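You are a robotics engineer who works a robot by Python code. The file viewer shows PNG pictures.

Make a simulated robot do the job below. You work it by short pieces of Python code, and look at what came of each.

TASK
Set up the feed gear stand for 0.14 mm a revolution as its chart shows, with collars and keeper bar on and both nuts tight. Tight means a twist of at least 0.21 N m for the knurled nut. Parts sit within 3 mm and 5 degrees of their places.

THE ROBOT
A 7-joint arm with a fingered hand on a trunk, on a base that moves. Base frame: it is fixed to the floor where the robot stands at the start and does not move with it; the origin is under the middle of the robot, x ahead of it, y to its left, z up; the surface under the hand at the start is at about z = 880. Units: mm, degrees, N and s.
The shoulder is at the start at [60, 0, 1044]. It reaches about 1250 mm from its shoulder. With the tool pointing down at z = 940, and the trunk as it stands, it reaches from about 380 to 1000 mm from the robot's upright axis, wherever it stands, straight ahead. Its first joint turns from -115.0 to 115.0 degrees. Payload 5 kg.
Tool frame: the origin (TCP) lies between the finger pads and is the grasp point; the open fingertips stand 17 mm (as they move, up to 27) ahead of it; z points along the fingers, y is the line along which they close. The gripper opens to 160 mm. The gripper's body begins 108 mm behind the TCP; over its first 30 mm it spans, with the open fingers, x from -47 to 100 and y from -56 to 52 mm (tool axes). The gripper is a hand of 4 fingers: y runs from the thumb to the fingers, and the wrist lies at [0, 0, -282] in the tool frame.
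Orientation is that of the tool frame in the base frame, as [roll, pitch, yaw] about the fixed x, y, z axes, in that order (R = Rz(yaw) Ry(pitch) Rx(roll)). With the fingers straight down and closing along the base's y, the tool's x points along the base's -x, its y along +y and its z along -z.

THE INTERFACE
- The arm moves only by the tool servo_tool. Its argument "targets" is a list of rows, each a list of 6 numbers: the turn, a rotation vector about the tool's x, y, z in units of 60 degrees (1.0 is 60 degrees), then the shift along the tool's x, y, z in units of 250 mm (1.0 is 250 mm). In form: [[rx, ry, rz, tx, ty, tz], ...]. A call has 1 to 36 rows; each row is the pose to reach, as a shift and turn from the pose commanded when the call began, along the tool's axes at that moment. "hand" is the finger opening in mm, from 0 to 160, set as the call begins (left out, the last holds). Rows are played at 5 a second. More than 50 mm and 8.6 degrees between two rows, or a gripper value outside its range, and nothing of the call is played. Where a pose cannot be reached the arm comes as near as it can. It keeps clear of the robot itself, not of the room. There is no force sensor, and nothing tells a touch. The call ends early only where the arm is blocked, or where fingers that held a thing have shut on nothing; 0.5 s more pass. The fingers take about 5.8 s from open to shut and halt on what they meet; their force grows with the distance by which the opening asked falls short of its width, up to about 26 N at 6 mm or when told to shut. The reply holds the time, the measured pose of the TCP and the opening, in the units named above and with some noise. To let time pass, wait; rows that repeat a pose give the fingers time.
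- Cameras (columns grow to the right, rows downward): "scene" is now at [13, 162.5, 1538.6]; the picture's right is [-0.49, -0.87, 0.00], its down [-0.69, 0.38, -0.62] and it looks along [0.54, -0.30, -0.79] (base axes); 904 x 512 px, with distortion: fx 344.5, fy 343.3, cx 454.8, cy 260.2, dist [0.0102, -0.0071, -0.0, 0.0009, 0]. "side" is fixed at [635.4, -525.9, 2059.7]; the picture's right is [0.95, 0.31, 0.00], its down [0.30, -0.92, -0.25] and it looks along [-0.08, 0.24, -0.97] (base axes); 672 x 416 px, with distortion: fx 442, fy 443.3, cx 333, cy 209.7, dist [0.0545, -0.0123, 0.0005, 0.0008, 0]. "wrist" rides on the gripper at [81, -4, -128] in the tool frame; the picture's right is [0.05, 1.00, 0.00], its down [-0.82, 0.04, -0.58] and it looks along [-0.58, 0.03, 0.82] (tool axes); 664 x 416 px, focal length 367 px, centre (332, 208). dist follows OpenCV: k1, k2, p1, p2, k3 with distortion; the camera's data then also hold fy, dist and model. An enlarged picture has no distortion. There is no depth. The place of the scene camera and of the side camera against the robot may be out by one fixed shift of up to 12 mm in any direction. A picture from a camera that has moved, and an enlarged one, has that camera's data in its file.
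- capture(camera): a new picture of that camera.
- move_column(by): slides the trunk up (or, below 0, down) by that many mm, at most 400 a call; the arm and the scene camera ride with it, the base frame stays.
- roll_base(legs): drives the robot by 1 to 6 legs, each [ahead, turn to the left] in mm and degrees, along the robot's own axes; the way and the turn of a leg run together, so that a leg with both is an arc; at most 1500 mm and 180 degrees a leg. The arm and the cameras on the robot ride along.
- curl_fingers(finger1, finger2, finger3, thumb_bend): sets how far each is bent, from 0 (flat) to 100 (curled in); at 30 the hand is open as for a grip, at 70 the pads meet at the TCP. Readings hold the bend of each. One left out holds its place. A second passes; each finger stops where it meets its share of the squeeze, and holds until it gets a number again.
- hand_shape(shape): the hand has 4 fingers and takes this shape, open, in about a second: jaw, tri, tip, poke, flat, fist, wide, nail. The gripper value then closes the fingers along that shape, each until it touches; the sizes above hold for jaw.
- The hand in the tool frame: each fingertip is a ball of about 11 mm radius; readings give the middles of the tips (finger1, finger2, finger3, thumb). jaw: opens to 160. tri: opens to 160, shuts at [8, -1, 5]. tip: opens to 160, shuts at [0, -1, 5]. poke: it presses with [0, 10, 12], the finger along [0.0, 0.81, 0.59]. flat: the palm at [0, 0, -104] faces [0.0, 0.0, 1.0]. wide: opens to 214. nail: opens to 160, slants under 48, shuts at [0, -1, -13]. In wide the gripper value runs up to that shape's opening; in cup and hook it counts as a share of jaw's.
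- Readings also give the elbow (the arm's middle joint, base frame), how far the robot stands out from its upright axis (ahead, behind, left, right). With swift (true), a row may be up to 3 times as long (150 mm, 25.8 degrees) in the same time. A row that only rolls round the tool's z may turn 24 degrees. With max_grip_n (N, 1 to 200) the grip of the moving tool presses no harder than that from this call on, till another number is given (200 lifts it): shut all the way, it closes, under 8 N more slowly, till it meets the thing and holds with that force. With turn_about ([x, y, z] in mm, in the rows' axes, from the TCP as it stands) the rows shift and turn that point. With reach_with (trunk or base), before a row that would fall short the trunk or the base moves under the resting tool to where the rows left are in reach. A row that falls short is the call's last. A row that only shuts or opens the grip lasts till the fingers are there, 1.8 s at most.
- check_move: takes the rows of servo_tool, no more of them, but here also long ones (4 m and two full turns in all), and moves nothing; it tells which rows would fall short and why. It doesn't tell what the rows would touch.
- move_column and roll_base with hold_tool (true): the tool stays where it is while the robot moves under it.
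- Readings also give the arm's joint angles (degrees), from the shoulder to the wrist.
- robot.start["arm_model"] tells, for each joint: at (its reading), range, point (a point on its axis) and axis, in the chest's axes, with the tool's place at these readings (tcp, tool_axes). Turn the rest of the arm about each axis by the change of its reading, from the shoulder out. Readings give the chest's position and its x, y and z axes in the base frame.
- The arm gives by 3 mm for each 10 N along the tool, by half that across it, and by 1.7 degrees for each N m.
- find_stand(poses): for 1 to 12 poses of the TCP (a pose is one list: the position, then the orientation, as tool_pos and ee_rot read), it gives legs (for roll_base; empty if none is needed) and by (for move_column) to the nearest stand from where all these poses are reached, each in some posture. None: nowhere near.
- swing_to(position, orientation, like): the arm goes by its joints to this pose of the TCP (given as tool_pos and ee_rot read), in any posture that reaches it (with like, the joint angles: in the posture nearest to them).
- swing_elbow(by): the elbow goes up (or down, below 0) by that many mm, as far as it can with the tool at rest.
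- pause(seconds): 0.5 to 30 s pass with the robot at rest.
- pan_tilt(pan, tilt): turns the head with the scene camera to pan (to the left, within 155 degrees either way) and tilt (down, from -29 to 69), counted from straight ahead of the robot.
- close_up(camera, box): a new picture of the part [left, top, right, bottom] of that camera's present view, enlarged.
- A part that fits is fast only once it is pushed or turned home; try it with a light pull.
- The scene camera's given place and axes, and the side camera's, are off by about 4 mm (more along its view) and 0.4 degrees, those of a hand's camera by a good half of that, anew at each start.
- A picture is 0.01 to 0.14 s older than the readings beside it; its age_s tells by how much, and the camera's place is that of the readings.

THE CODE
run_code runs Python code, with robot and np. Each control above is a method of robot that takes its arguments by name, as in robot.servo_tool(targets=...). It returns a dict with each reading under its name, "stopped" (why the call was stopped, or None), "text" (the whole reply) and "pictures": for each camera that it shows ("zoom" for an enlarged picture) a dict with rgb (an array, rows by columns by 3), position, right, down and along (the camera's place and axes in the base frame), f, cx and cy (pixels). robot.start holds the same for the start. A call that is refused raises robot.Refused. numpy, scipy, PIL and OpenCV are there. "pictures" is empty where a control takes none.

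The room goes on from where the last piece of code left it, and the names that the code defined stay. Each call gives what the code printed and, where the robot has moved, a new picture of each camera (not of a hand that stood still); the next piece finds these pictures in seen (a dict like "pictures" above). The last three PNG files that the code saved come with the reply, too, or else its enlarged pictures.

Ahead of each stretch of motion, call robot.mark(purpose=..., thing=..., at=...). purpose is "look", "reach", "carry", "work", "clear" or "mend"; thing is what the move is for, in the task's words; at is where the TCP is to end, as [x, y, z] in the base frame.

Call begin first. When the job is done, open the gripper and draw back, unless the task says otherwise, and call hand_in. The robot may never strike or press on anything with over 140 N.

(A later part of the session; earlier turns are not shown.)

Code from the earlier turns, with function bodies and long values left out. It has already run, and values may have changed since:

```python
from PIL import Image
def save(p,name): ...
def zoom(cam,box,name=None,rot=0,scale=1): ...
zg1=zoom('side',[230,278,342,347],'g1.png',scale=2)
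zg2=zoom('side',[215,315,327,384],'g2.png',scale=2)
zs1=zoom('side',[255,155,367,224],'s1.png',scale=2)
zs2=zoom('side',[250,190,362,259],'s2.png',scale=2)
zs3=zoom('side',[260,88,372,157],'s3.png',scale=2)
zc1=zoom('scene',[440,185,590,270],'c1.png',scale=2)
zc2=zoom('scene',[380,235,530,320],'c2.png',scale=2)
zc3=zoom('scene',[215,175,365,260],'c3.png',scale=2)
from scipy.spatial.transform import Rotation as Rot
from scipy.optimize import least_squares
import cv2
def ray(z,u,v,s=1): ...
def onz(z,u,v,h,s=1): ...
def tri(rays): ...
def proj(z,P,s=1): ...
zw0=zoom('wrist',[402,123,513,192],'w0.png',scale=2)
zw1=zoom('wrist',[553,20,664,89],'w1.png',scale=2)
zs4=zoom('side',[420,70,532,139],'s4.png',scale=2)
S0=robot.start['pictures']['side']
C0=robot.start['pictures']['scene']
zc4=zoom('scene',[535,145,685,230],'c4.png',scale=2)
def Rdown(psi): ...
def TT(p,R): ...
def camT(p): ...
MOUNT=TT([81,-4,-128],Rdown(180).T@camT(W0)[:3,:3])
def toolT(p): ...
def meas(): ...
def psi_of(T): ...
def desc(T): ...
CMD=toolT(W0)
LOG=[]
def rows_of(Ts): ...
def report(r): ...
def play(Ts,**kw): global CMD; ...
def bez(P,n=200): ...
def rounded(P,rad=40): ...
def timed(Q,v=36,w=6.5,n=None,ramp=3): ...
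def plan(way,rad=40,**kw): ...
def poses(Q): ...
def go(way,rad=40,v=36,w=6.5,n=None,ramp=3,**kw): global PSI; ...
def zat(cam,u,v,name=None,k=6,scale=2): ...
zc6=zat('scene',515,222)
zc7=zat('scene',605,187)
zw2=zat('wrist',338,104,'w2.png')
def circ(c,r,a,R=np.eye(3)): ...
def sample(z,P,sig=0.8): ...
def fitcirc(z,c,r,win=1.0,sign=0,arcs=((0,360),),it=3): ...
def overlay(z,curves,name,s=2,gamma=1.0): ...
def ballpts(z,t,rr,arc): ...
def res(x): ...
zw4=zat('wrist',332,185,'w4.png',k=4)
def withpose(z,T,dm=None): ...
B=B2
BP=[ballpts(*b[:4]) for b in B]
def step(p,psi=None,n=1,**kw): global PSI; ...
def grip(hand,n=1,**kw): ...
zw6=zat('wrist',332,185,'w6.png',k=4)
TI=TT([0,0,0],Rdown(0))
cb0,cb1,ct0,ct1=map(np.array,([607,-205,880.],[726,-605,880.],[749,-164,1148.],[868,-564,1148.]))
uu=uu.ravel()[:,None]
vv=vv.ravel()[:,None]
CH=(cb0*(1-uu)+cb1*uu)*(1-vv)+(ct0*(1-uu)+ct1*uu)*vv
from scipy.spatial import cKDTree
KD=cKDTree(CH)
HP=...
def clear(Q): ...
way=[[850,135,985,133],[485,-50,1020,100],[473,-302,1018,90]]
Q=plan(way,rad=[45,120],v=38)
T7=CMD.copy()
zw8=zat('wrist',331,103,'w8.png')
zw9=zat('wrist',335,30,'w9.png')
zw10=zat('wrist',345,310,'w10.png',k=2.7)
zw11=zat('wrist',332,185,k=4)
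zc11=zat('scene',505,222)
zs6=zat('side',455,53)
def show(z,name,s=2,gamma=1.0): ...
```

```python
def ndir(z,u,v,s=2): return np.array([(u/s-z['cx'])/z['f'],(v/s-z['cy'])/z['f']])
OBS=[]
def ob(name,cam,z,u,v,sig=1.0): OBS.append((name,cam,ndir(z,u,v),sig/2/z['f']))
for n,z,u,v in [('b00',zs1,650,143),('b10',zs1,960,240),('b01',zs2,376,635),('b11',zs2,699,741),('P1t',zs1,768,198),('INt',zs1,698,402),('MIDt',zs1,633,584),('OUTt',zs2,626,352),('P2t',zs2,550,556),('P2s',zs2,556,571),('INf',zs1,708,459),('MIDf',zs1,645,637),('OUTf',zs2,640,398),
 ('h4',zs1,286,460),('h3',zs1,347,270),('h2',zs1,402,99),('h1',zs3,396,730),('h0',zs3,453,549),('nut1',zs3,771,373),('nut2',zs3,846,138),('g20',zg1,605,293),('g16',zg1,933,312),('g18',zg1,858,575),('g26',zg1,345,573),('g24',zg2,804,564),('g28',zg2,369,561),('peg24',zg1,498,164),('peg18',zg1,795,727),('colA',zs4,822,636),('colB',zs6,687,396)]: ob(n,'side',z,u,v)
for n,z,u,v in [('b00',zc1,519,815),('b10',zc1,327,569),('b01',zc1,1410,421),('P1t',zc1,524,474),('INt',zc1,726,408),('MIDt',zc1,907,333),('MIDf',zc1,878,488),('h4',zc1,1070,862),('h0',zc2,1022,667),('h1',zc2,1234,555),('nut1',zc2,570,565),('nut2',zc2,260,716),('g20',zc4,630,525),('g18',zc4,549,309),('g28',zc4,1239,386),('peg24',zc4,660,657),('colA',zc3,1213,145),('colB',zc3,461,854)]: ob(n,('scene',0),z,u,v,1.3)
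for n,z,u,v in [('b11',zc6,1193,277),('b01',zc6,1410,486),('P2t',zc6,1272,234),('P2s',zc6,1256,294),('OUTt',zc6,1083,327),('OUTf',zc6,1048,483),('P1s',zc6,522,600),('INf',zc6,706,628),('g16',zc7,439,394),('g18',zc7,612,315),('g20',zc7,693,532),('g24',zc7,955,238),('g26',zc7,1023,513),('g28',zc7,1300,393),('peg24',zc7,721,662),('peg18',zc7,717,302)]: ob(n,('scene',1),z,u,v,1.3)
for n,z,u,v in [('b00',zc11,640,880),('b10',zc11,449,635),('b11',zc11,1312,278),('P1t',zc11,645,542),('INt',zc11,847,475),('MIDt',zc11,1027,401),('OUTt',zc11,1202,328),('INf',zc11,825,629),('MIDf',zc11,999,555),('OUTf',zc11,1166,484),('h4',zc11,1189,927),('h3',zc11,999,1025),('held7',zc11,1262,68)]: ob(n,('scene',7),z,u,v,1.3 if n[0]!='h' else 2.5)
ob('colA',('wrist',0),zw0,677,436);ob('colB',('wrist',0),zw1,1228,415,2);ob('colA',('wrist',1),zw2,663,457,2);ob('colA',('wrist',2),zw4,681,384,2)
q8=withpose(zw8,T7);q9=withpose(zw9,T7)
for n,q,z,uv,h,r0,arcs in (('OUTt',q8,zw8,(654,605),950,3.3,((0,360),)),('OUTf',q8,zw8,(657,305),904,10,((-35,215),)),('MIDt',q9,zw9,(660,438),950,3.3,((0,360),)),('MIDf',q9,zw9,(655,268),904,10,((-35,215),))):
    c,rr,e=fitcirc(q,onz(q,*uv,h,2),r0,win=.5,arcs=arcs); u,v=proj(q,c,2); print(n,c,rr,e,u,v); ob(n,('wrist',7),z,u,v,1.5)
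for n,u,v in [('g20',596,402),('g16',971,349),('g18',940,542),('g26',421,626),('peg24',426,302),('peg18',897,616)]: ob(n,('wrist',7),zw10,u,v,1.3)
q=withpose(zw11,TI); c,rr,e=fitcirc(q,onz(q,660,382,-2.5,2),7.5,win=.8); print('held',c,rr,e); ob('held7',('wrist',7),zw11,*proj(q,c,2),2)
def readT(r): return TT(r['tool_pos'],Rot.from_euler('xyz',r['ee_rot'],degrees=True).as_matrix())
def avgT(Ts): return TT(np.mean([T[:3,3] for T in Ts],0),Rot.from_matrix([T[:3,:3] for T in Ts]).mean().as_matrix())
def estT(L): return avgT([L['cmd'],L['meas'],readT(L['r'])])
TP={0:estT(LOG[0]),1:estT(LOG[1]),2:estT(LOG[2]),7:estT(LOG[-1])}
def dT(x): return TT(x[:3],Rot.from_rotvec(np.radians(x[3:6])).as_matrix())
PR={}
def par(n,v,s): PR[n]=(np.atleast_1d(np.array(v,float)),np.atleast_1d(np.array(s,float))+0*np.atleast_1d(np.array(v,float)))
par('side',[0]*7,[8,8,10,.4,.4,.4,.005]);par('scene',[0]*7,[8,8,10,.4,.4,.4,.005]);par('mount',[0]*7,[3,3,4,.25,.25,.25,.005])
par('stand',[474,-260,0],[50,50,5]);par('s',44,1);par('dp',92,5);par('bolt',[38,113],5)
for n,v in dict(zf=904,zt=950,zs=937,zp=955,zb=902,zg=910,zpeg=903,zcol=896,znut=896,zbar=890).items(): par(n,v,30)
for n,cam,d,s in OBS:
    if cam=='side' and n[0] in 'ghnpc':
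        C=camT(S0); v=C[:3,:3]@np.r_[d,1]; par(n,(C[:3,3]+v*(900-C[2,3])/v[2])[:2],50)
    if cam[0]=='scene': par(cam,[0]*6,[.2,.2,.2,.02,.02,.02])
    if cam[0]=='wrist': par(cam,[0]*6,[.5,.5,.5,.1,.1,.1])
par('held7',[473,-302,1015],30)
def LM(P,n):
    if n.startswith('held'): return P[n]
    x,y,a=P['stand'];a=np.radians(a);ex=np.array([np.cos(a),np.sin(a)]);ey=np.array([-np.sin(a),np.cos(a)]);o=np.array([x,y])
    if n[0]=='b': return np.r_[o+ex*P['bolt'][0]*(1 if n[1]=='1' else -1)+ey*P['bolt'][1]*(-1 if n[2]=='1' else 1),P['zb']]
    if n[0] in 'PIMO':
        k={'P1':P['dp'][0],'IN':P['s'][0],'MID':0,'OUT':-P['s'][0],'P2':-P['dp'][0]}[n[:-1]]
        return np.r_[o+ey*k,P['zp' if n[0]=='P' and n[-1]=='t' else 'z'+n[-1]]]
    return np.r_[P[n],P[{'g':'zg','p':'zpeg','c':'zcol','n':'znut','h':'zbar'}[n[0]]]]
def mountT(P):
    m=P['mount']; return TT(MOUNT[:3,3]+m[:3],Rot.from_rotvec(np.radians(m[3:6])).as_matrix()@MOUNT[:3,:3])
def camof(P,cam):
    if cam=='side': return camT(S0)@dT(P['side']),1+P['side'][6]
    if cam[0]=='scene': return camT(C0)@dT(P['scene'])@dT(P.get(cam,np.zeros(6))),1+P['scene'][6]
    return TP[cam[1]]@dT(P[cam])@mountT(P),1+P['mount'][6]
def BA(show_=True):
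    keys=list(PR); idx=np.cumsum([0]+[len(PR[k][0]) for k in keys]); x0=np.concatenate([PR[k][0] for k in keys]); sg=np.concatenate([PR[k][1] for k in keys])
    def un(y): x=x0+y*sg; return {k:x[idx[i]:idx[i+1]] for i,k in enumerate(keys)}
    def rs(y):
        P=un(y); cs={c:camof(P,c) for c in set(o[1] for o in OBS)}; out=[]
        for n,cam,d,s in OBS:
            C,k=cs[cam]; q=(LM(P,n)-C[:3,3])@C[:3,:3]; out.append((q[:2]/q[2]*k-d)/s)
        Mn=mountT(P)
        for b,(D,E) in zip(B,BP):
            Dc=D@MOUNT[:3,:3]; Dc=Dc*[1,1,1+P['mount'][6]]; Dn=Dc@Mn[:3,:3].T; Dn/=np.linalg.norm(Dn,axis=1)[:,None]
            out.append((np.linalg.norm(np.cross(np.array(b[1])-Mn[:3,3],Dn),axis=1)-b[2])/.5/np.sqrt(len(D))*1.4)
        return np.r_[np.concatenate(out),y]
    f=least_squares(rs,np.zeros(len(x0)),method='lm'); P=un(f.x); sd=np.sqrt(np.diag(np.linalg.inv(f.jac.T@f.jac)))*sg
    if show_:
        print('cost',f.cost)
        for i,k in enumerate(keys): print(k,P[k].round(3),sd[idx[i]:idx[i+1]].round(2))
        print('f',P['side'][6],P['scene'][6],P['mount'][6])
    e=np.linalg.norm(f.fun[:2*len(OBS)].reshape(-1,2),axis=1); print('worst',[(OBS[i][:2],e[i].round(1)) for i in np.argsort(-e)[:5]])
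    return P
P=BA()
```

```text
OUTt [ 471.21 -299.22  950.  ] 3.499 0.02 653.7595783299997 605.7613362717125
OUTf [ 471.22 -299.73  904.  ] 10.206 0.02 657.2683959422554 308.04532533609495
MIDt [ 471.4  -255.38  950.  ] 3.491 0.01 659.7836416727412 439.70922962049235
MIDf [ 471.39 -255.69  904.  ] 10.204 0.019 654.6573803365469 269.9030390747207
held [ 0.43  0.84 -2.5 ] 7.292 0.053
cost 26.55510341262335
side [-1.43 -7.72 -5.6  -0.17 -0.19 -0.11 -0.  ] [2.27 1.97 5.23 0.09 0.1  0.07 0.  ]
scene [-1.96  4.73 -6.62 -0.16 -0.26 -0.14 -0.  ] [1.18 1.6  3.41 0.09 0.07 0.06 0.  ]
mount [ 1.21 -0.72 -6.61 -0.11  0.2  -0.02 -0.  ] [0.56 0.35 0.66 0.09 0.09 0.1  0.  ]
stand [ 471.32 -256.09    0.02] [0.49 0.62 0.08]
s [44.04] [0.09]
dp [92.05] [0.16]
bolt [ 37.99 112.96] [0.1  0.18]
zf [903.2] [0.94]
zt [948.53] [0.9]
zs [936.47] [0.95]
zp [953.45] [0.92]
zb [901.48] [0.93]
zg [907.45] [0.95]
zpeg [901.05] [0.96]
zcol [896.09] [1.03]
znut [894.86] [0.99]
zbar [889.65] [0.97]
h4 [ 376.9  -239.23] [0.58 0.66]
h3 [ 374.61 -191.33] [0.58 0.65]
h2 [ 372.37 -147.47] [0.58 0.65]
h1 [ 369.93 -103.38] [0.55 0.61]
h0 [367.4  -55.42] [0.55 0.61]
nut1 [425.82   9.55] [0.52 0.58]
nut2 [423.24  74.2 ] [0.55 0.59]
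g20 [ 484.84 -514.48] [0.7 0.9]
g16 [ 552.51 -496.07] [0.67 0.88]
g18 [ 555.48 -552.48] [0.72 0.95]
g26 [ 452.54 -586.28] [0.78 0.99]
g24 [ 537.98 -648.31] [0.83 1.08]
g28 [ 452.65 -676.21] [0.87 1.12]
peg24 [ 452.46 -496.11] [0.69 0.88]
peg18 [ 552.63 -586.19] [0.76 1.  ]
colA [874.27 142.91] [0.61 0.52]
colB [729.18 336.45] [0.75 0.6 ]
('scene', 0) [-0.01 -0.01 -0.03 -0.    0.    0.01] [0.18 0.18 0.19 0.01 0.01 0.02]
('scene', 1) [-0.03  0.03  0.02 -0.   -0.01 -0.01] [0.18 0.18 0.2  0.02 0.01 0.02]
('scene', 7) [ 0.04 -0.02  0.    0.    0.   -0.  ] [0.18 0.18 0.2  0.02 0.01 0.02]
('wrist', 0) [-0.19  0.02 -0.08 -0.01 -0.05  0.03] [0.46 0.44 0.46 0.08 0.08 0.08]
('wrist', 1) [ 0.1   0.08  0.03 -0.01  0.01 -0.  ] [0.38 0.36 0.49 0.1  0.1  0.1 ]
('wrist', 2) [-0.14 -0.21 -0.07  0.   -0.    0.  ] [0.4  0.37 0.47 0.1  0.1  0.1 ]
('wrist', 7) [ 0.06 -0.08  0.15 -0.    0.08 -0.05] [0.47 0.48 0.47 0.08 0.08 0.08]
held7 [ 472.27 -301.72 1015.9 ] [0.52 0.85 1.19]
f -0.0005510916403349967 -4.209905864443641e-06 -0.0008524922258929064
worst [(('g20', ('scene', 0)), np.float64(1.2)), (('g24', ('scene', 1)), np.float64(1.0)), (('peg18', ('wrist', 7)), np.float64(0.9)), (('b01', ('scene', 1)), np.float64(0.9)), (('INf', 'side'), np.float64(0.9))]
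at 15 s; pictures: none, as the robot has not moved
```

```python
MN=mountT(P)
def setcam(z,C,k=1.0):
    q=dict(z); q.update(position=C[:3,3],right=C[:3,0],down=C[:3,1],along=C[:3,2],f=z['f']*k); return q
def cal(z,T): return setcam(z,T@MN,1+P['mount'][6])
def calside(z): return setcam(z,*camof(P,'side'))
def calscene(z):
    C,k=camof(P,('scene',-1)); C=C.copy(); dz=z['position'][2]-C0['position'][2]
    if abs(dz)>2: C[2,3]+=dz
    return setcam(z,C,k)
for z,k in ((zw2,1),(zw4,2)):
    q=cal(z,TP[k]@dT(P[('wrist',k)])); print(fitcirc(q,LM(P,'colA'),11.3,win=.6,sign=-1),fitcirc(q,LM(P,'colA'),7.5,win=.6,sign=1))
for z in (zw6,zw11):
    q=cal(z,TI); print(fitcirc(q,[0,.8,-2.1],11.3,win=.8,sign=-1,arcs=((-60,60),(120,240))),fitcirc(q,[0,.8,-2.1],7.5,win=.6,sign=1))
r=go([[472.1,-300.4,990,90],[472.1,-300.4,968.5,90]],rad=15,v=14,ramp=2)
za=zat('wrist',332,155,'a.png',k=3); zb=zat('wrist',335,55,'b.png',k=4); zc=zat('scene',520,205,'c.png'); zd=zat('wrist',345,330,k=2.7)
```

```text
(array([874.42, 142.72, 896.09]), 11.283, 0.035) (array([874.43, 142.72, 896.09]), 7.494, 0.041)
(array([874.47, 142.65, 896.09]), 11.231, 0.04) (array([874.43, 142.64, 896.09]), 7.433, 0.038)
(array([ 0.58,  0.57, -2.1 ]), 11.269, 0.049) (array([ 0.6,  0.6, -2.1]), 7.459, 0.048)
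(array([ 0.26,  0.74, -2.1 ]), 11.3, 0.059) (array([ 0.8 ,  0.59, -2.1 ]), 7.218, 0.042)
t 15.9 stopped None gap 20.4 tips [[29.9, 95.5, 4.0], [0.1, 19.2, 6.2], [-30.1, 94.8, 4.4], [-0.1, -22.8, 3.3]] bend [27.0, 66.0, 26.0, 64.0]
 read [473.0, -301.9, 967.8] [-179.8, 0.3, 90.3] q [21.1, 11.7, -16.6, 120.7, 4.1, 48.3, -40.4] chest [-0.9, 0.4, 1045.0]
 cmd  p=[ 472.1 -300.4  968.5] psi=90.00 zaxis_deg=[0. 0.]
 meas p=[ 473.45 -300.64  967.66] psi=90.35 zaxis_deg=[-0.16 -0.12]  d [ 1.35 -0.24 -0.84]
at 16 s; pictures: scene, wrist, side, a.png, b.png, c.png
```

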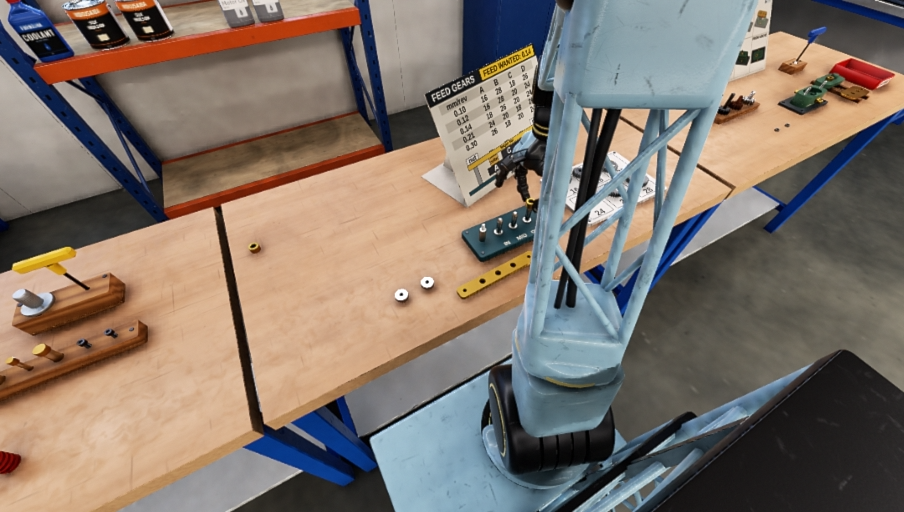

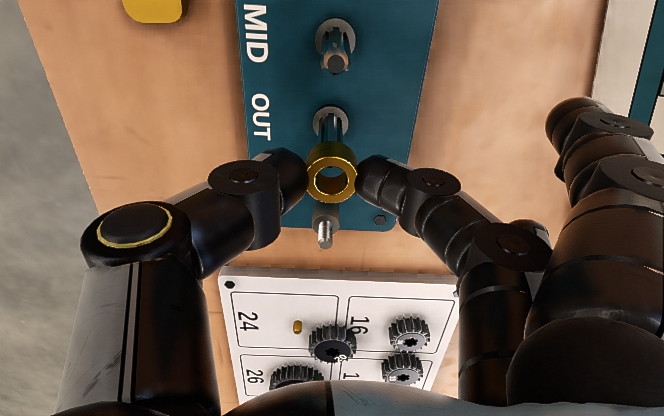

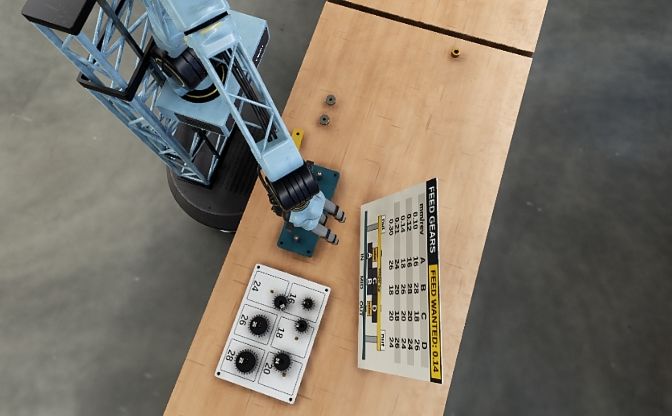

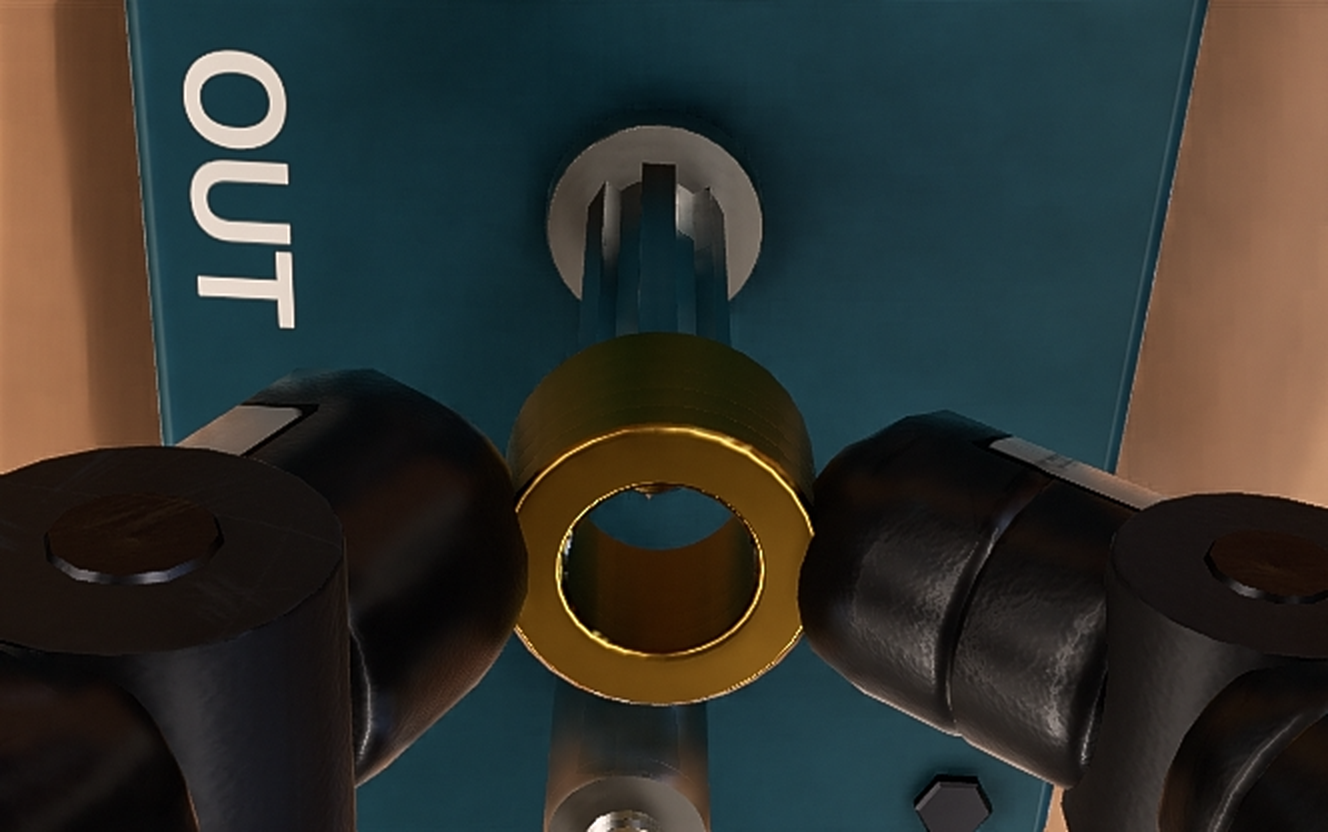

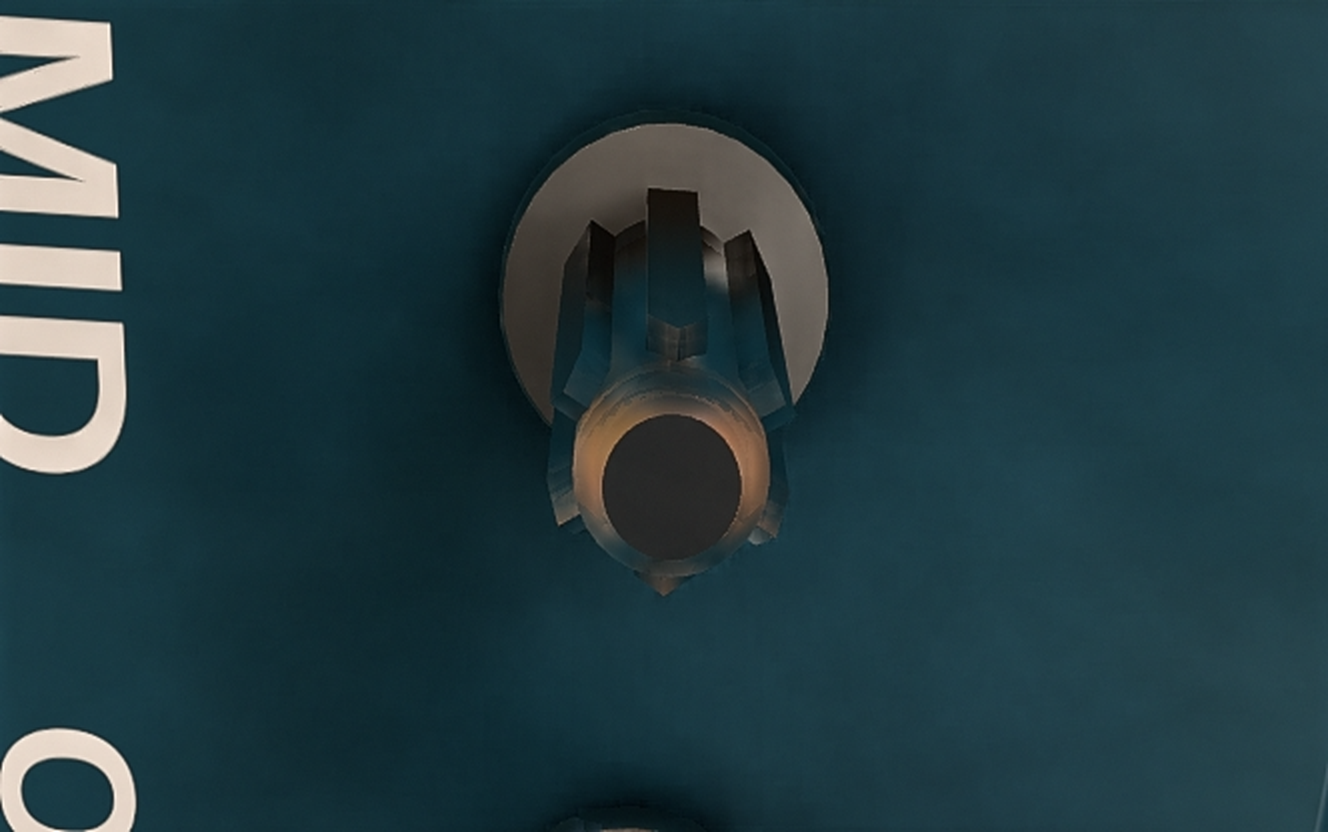

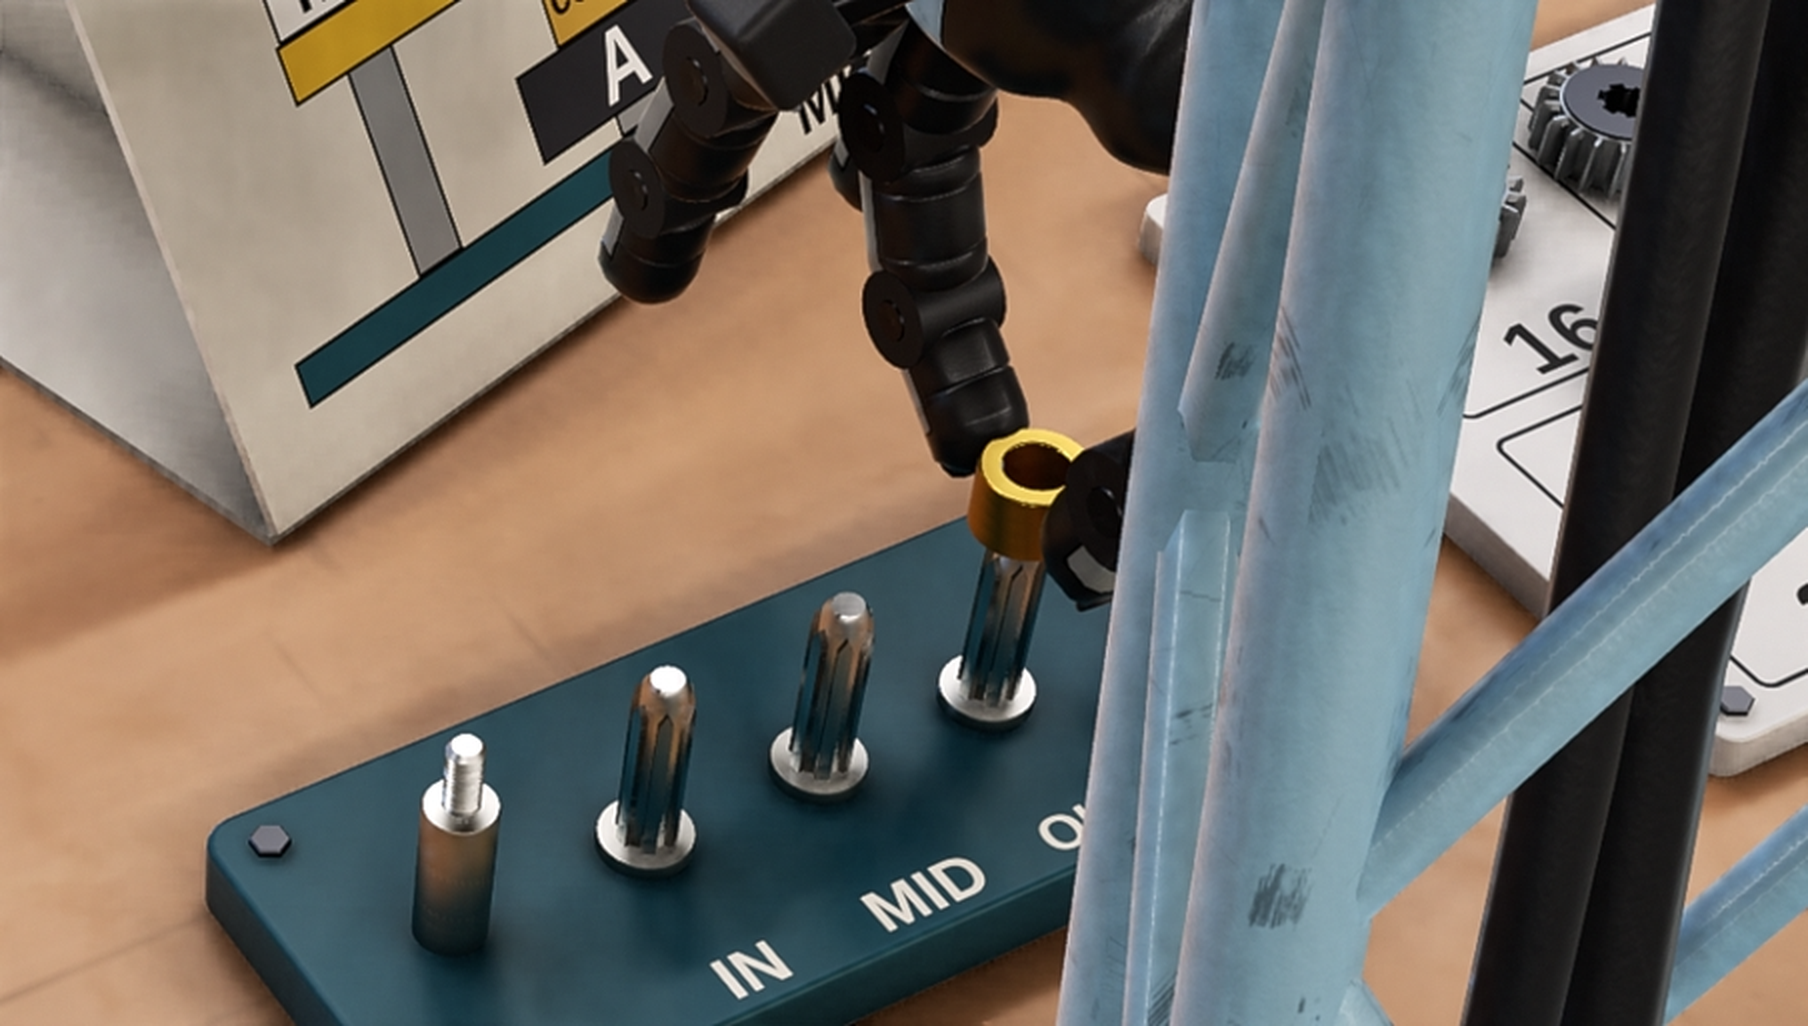

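```python
TP[8]=estT(LOG[-1]); par(('wrist',8),[0]*6,[.5,.5,.5,.1,.1,.1]); par(('scene',8),[0]*6,[.2,.2,.2,.02,.02,.02])
ze=zat('wrist',345,228,'a.png')
def obc(n,k,z,r0,arcs=((0,360),),win=1.0,sign=0,sig=1.2):
    q=cal(z,TP[k]); c,rr,e=fitcirc(q,LM(P,n),r0,win=win,arcs=arcs,sign=sign); print(n,(c-LM(P,n)).round(2),rr,e); ob(n,('wrist',k),z,*proj(q,c,2),sig)
obc('OUTf',8,za,10.2,((-25,205),),sign=-1);obc('MIDf',8,zb,10.2,((-35,215),),sign=-1);obc('MIDt',8,zb,3.5,sign=1)
q=calscene(zc); print('scene held',fitcirc(q,onz(q,1036,466,966,2),11.3,sign=-1,arcs=((20,170),(-80,-20))))
for n in ('INf','MIDf','OUTf'): print(n,fitcirc(q,LM(P,n),10.2,sign=-1,arcs=((20,250),))[0]-LM(P,n))
show(zd,'b.png')
```

```text
OUTf [0.28 0.16 0.  ] 10.218 0.04
MIDf [0.31 0.14 0.  ] 10.213 0.021
MIDt [0.33 0.16 0.  ] 3.496 0.013
scene held (array([ 471.65, -300.48,  966.  ]), 11.41, 0.135)
INf [-0.06 -0.15  0.  ]
MIDf [-0.06 -0.11  0.  ]
OUTf [-0.05 -0.14  0.  ]
at 16 s; pictures: a.png, b.png
```

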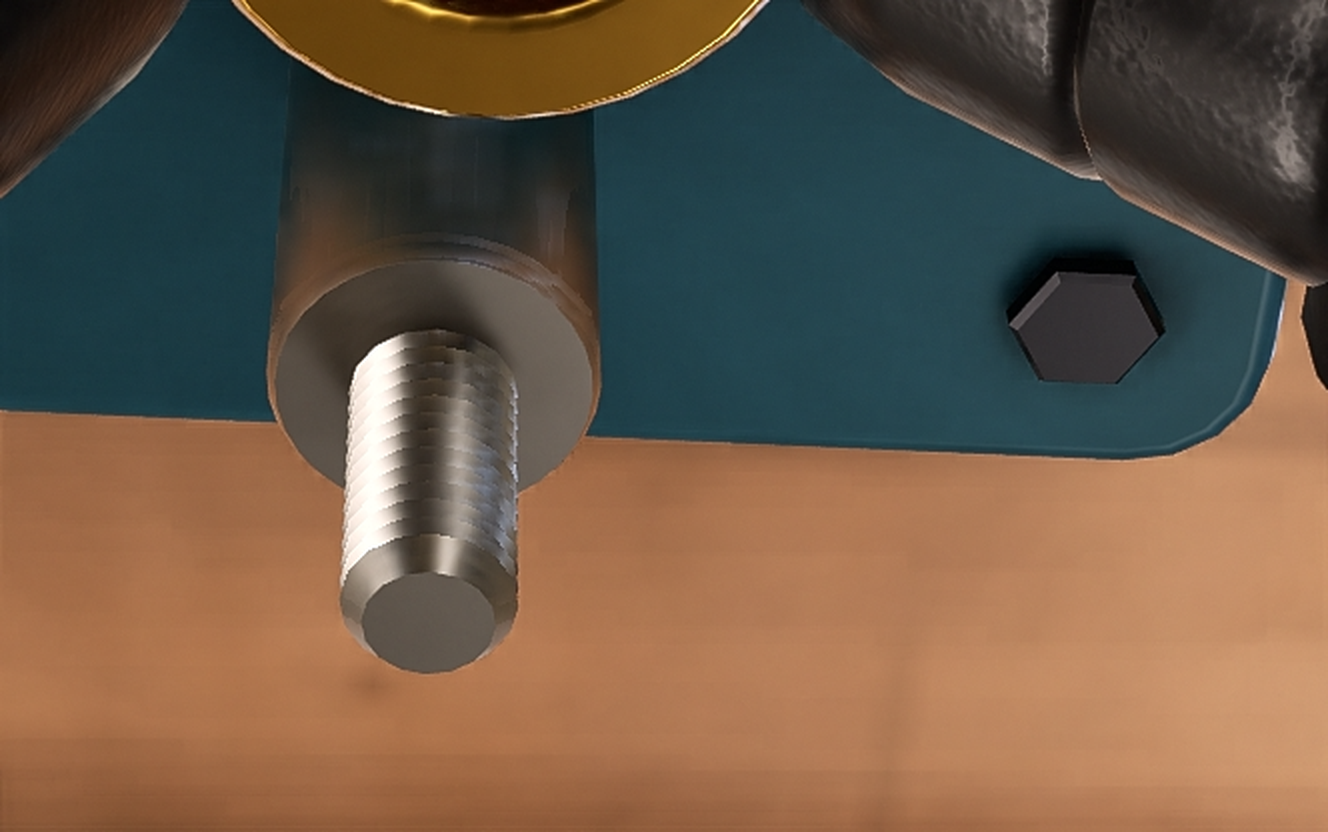

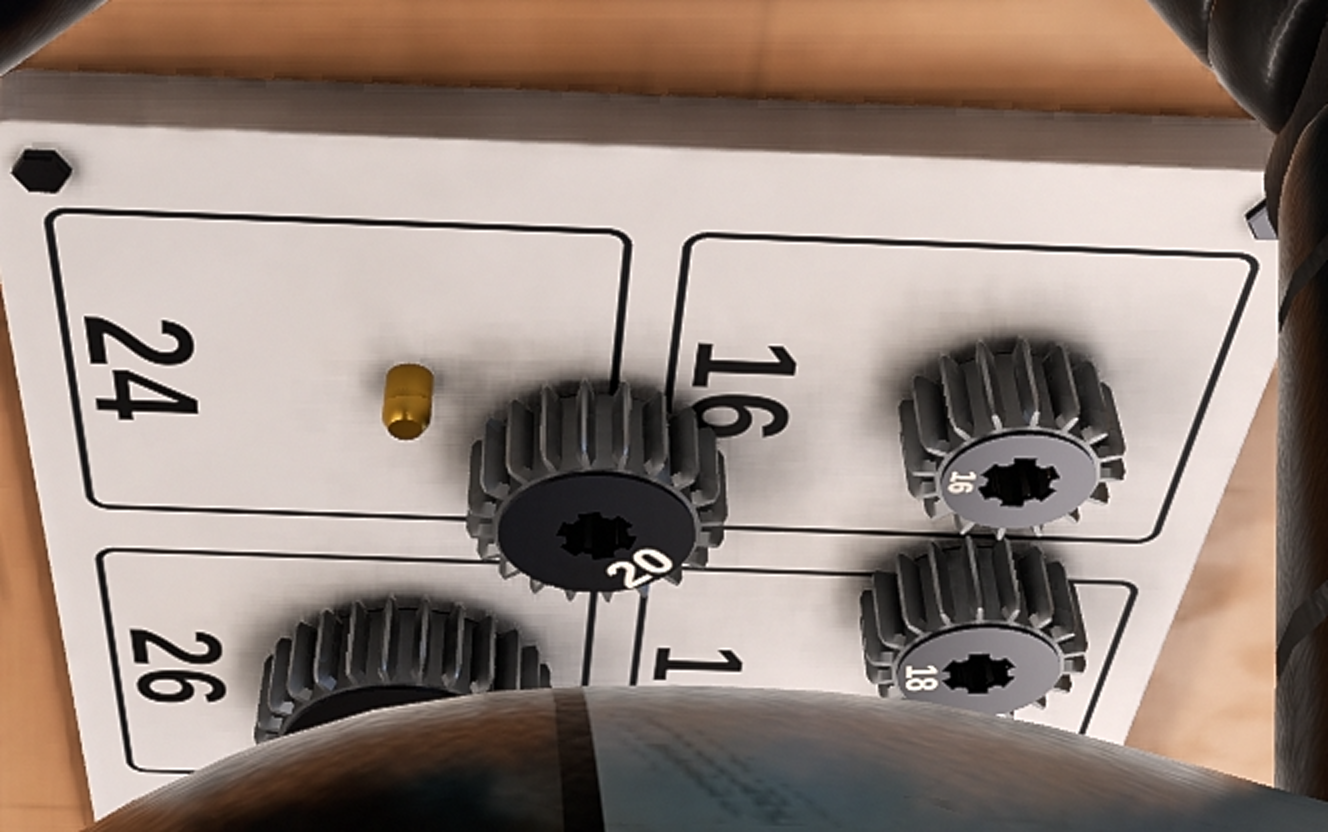

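```python
ob('P2t',('wrist',8),ze,429,623.5,1.5);ob('b11',('wrist',8),ze,1086,327,2.5)
obc('P2s',8,ze,7.8,((-35,215),),win=.5,sig=3)
for n,u,v in [('g20',596,535),('g16',1019,481),('g18',979,673),('peg24',405,428)]: ob(n,('wrist',8),zd,u,v,1.3)
P=BA(False); MN=mountT(P)
for k in ('mount','stand','s','dp','zf','zt','zs','zp','zg','zcol','znut','zbar',('wrist',8)): print(k,P[k])
T8=TP[8]@dT(P[('wrist',8)]); print(desc(T8))
for z,k in ((zw2,1),(zw4,2)):
    q=cal(z,TP[k]@dT(P[('wrist',k)])); print(fitcirc(q,LM(P,'colA'),11.3,win=.6,sign=-1))
q=cal(zw6,T8)
for h in (965,966,967): print(fitcirc(q,onz(q,660,382,h,2),11.3,win=.8,sign=-1,arcs=((30,150),(210,330))),onz(calscene(zc),*proj(calscene(zc),[471.7,-300.35,966]),h))
print(LM(P,'OUTt'))
```

```text
P2s [0.26 0.3  0.  ] 7.628 0.044
worst [(('g20', ('scene', 0)), np.float64(1.3)), (('b01', ('scene', 1)), np.float64(1.0)), (('g24', ('scene', 1)), np.float64(1.0)), (('b01', 'side'), np.float64(0.9)), (('peg18', ('wrist', 7)), np.float64(0.8))]
mount [ 1.27 -0.83 -6.64 -0.14  0.19 -0.05 -0.  ]
stand [ 471.46 -256.05    0.03]
s [44.04]
dp [92.05]
zf [903.11]
zt [948.39]
zs [936.37]
zp [953.38]
zg [907.3]
zcol [896.02]
znut [894.75]
zbar [889.54]
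('wrist', 8) [-0.03 -0.17 -0.17 -0.04 -0.02 -0.04]
p=[ 472.68 -301.01  968.15] psi=90.26 zaxis_deg=[-0.08 -0.16]
(array([874.47, 142.72, 896.02]), 11.287, 0.039)
(array([874.52, 142.64, 896.02]), 11.237, 0.039)
(array([ 472.14, -301.09,  965.  ]), 11.371, 0.048) [ 472.51 -301.16  965.  ]
(array([ 472.11, -300.49,  966.  ]), 11.288, 0.047) [ 471.7  -300.35  966.  ]
(array([ 472.07, -299.89,  967.  ]), 11.206, 0.046) [ 470.89 -299.54  967.  ]
[ 471.48 -300.1   948.39]
at 16 s; pictures: none, as the robot has not moved
```

```python
def heldshift(zref,box=(332,185),k=4,rad=105,cen=(330,190)):
    z=zat('wrist',*box,k=k)
    def g(a):
        a=np.log(cv2.GaussianBlur(a['rgb'].astype(np.float32).sum(-1),(0,0),1.2)+30); return np.hypot(cv2.Sobel(a,cv2.CV_32F,1,0),cv2.Sobel(a,cv2.CV_32F,0,1))
    A,Bm=g(zref),g(z); u,v=cen; r=int(rad*.72)
    m=cv2.matchTemplate(Bm,A[v-r:v+r,u-r:u+r],cv2.TM_CCOEFF_NORMED); _,mx,_,loc=cv2.minMaxLoc(m)
    d=np.array([loc[0]-(u-r),loc[1]-(v-r)])*160/z['f']; print('held shift mm',d,round(mx,2)); return d,z
go([[471.55,-300.05,966,90],[471.55,-300.05,954,90]],rad=2,v=4,ramp=1)
d,z=heldshift(zw11); dz=estT(LOG[-1])[2,3]-CMD[2,3]
if np.abs(d).max()<1 and dz<1.0:
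    go([[471.55,-300.05,921.6,90]],v=9,ramp=2); d,z=heldshift(zw11)
show(z,'a.png'); zc=zat('scene',520,215,'c.png')
```

```text
t 17.0 stopped None gap 20.4 tips [[29.9, 95.5, 4.0], [0.1, 19.2, 6.2], [-30.1, 94.8, 4.4], [-0.1, -22.8, 3.3]] bend [27.0, 66.0, 26.0, 64.0]
 read [472.3, -300.1, 952.8] [-179.8, 0.2, 90.3] q [21.3, 12.7, -16.4, 121.5, 4.6, 46.4, -40.8] chest [-0.8, 0.4, 1045.0]
 cmd  p=[ 471.55 -300.05  954.  ] psi=90.00 zaxis_deg=[0. 0.]
 meas p=[ 472.13 -301.87  953.13] psi=90.31 zaxis_deg=[-0.23 -0.18]  d [ 0.58 -1.82 -0.87]
held shift mm [0. 0.] 0.52
t 18.4 stopped None gap 19.9 tips [[29.9, 95.5, 4.0], [0.1, 19.2, 6.2], [-30.1, 94.8, 4.4], [-0.1, -22.8, 3.3]] bend [27.0, 66.0, 27.0, 65.0]
 read [472.5, -300.0, 921.6] [-179.8, 0.3, 90.3] q [21.9, 15.3, -16.0, 123.0, 5.8, 42.5, -41.9] chest [-1.1, 0.5, 1045.0]
 cmd  p=[ 471.55 -300.05  921.6 ] psi=90.00 zaxis_deg=[0. 0.]
 meas p=[ 472.33 -301.29  922.66] psi=90.38 zaxis_deg=[-0.14 -0.19]  d [ 0.78 -1.24  1.06]
held shift mm [0. 0.] 0.34
at 18 s; pictures: scene, wrist, side, a.png, c.png
```

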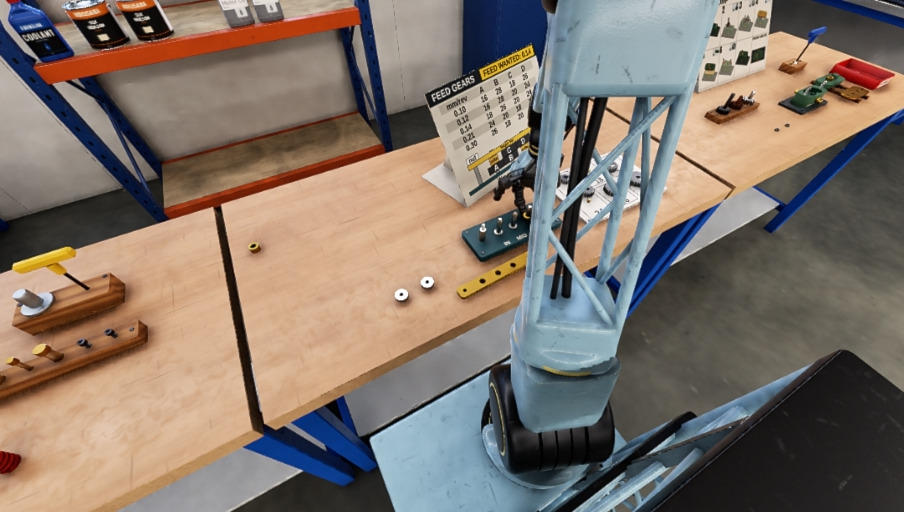

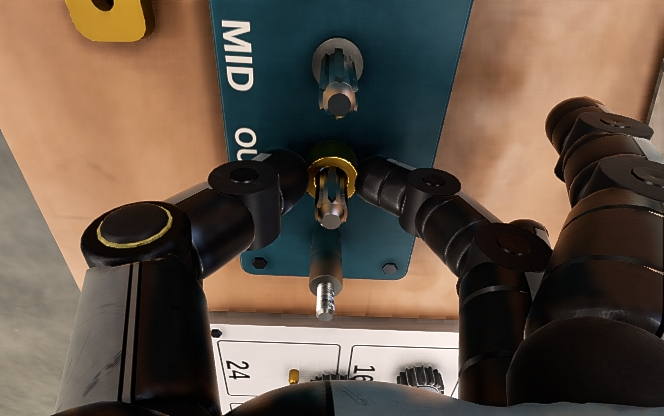

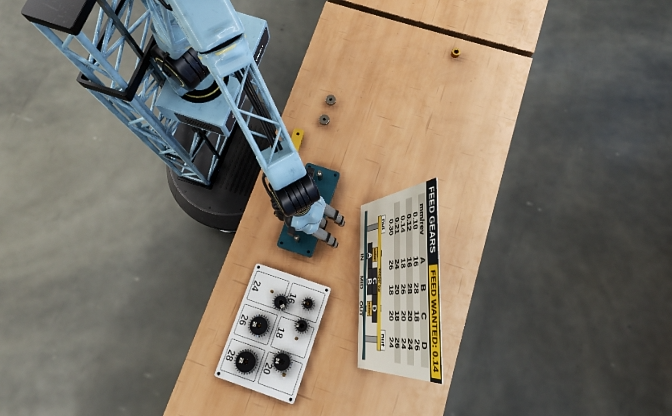

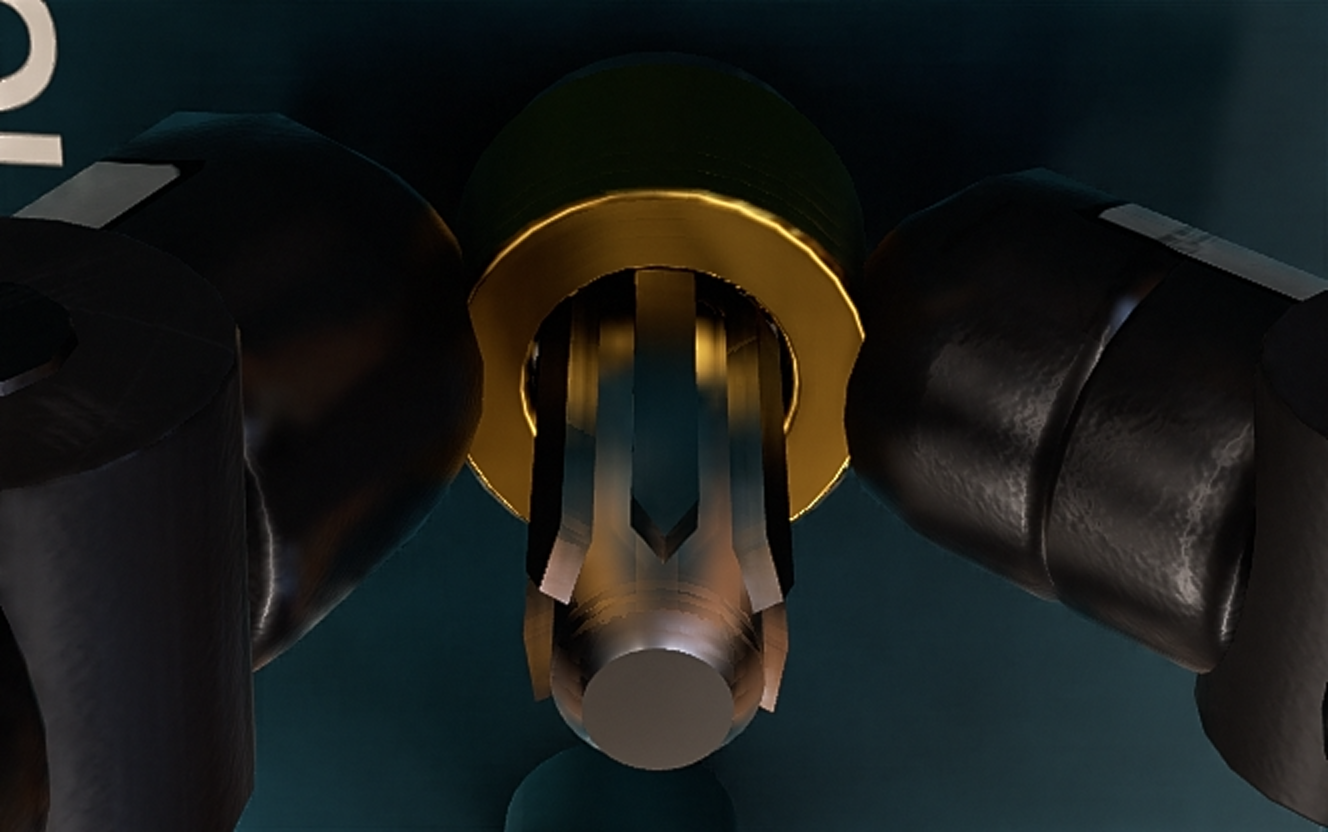

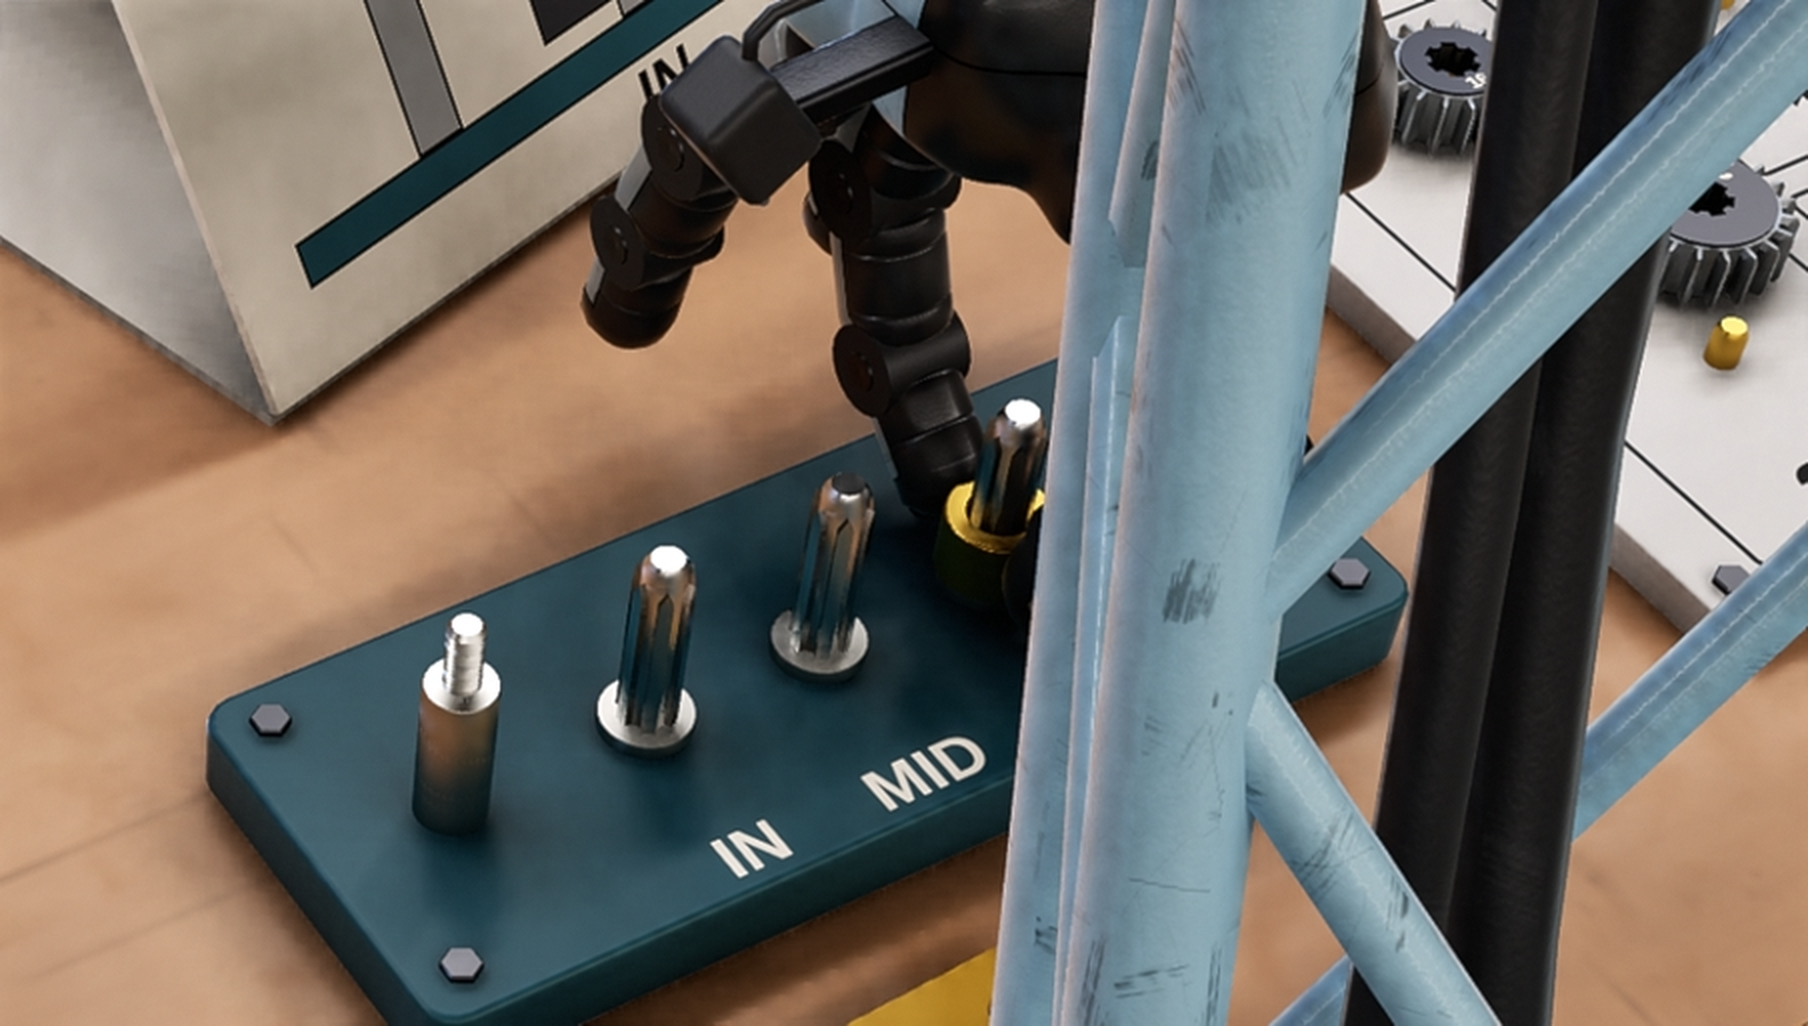

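```python
def ortho(z,c,half=32,res=8,gamma=.6):
    g=(np.arange(2*half*res)+.5)/res-half; X,Y=np.meshgrid(g,-g)
    im=sample(z,np.stack([c[0]+X,c[1]+Y,c[2]+0*X],-1),0.3); return (255*(np.clip(im,0,255)/255)**gamma).astype(np.uint8)
def phase(z,c,r0,r1,n,arcs=((0,360),),sgn=1,R=np.eye(3)):
    a=np.concatenate([np.arange(s,e,.5) for s,e in arcs]); r=np.linspace(r0,r1,7)
    S=np.log(sample(z,circ(c,r[None]+0*a[:,None],a[:,None]+0*r[None],R),.5).sum(-1)+15).mean(1); S=sgn*(S-S.mean())
    F=(S*np.exp(1j*n*np.radians(a))).mean(); return round(float(np.degrees(np.angle(F))/n%(360/n)),2),round(float(abs(F)/S.std()),2)
qw=cal(zw10,TP[7]@dT(P[('wrist',7)])); qc=setcam(zc7,*camof(P,('scene',1)))
rows=[[],[],[]]
for n,zs in ((18,zg1),(26,zg1),(20,zg1),(24,zg2)):
    c=LM(P,f'g{n}'); qs=calside(zs)
    print(n,c,'groove',phase(qs,c,5.7,6.7,6,sgn=-1),phase(qc,c,5.7,6.7,6,sgn=-1),phase(qw,c,5.7,6.7,6,sgn=-1),'teeth',phase(qs,c-[0,0,2],n+.8,n+1.8,n,sgn=-1),phase(qc,c,n-2,n,n),phase(qw,c,n-2,n,n),'disc',fitcirc(qs,c,n-3.3,win=.7,sign=1)[1:])
    for i,q in enumerate((qs,qc,qw)): rows[i].append(ortho(q,c,res=7))
Image.fromarray(np.concatenate([np.concatenate(r_,1) for r_ in rows],0)).save('a.png')
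qs=calside(zs1); qc2=calscene(zc11)
Image.fromarray(np.concatenate([np.concatenate([ortho(calside(zz),LM(P,n),half=12,res=16) for n,zz in (('INf',zs1),('MIDf',zs1),('OUTf',zs2))]+[ortho(cal(zw9,TP[7]@dT(P[('wrist',7)])),LM(P,'MIDf'),half=12,res=16)],1),np.concatenate([ortho(qc2,LM(P,n),half=12,res=16) for n in ('INf','MIDf','OUTf')]+[ortho(cal(zw8,TP[7]@dT(P[('wrist',7)])),LM(P,'OUTf'),half=12,res=16)],1)],0)).save('b.png')
```

```text
18 [ 555.64 -552.41  907.3 ] groove (37.35, 0.42) (38.06, 0.65) (38.05, 0.57) teeth (7.43, 0.13) (0.65, 0.08) (18.14, 0.1) disc (14.47, 0.073)
26 [ 452.69 -586.21  907.3 ] groove (28.4, 0.48) (30.1, 0.6) (30.15, 0.56) teeth (1.2, 0.09) (1.17, 0.04) (6.26, 0.05) disc (22.512, 0.093)
20 [ 484.95 -514.42  907.3 ] groove (41.19, 0.07) (44.36, 0.63) (44.42, 0.51) teeth (17.15, 0.15) (8.7, 0.11) (12.29, 0.04) disc (16.505, 0.083)
24 [ 538.13 -648.23  907.3 ] groove (36.97, 0.25) (36.15, 0.59) (30.41, 0.14) teeth (3.67, 0.14) (1.2, 0.04) (2.04, 0.09) disc (20.493, 0.081)
at 18 s; pictures: a.png, b.png
```

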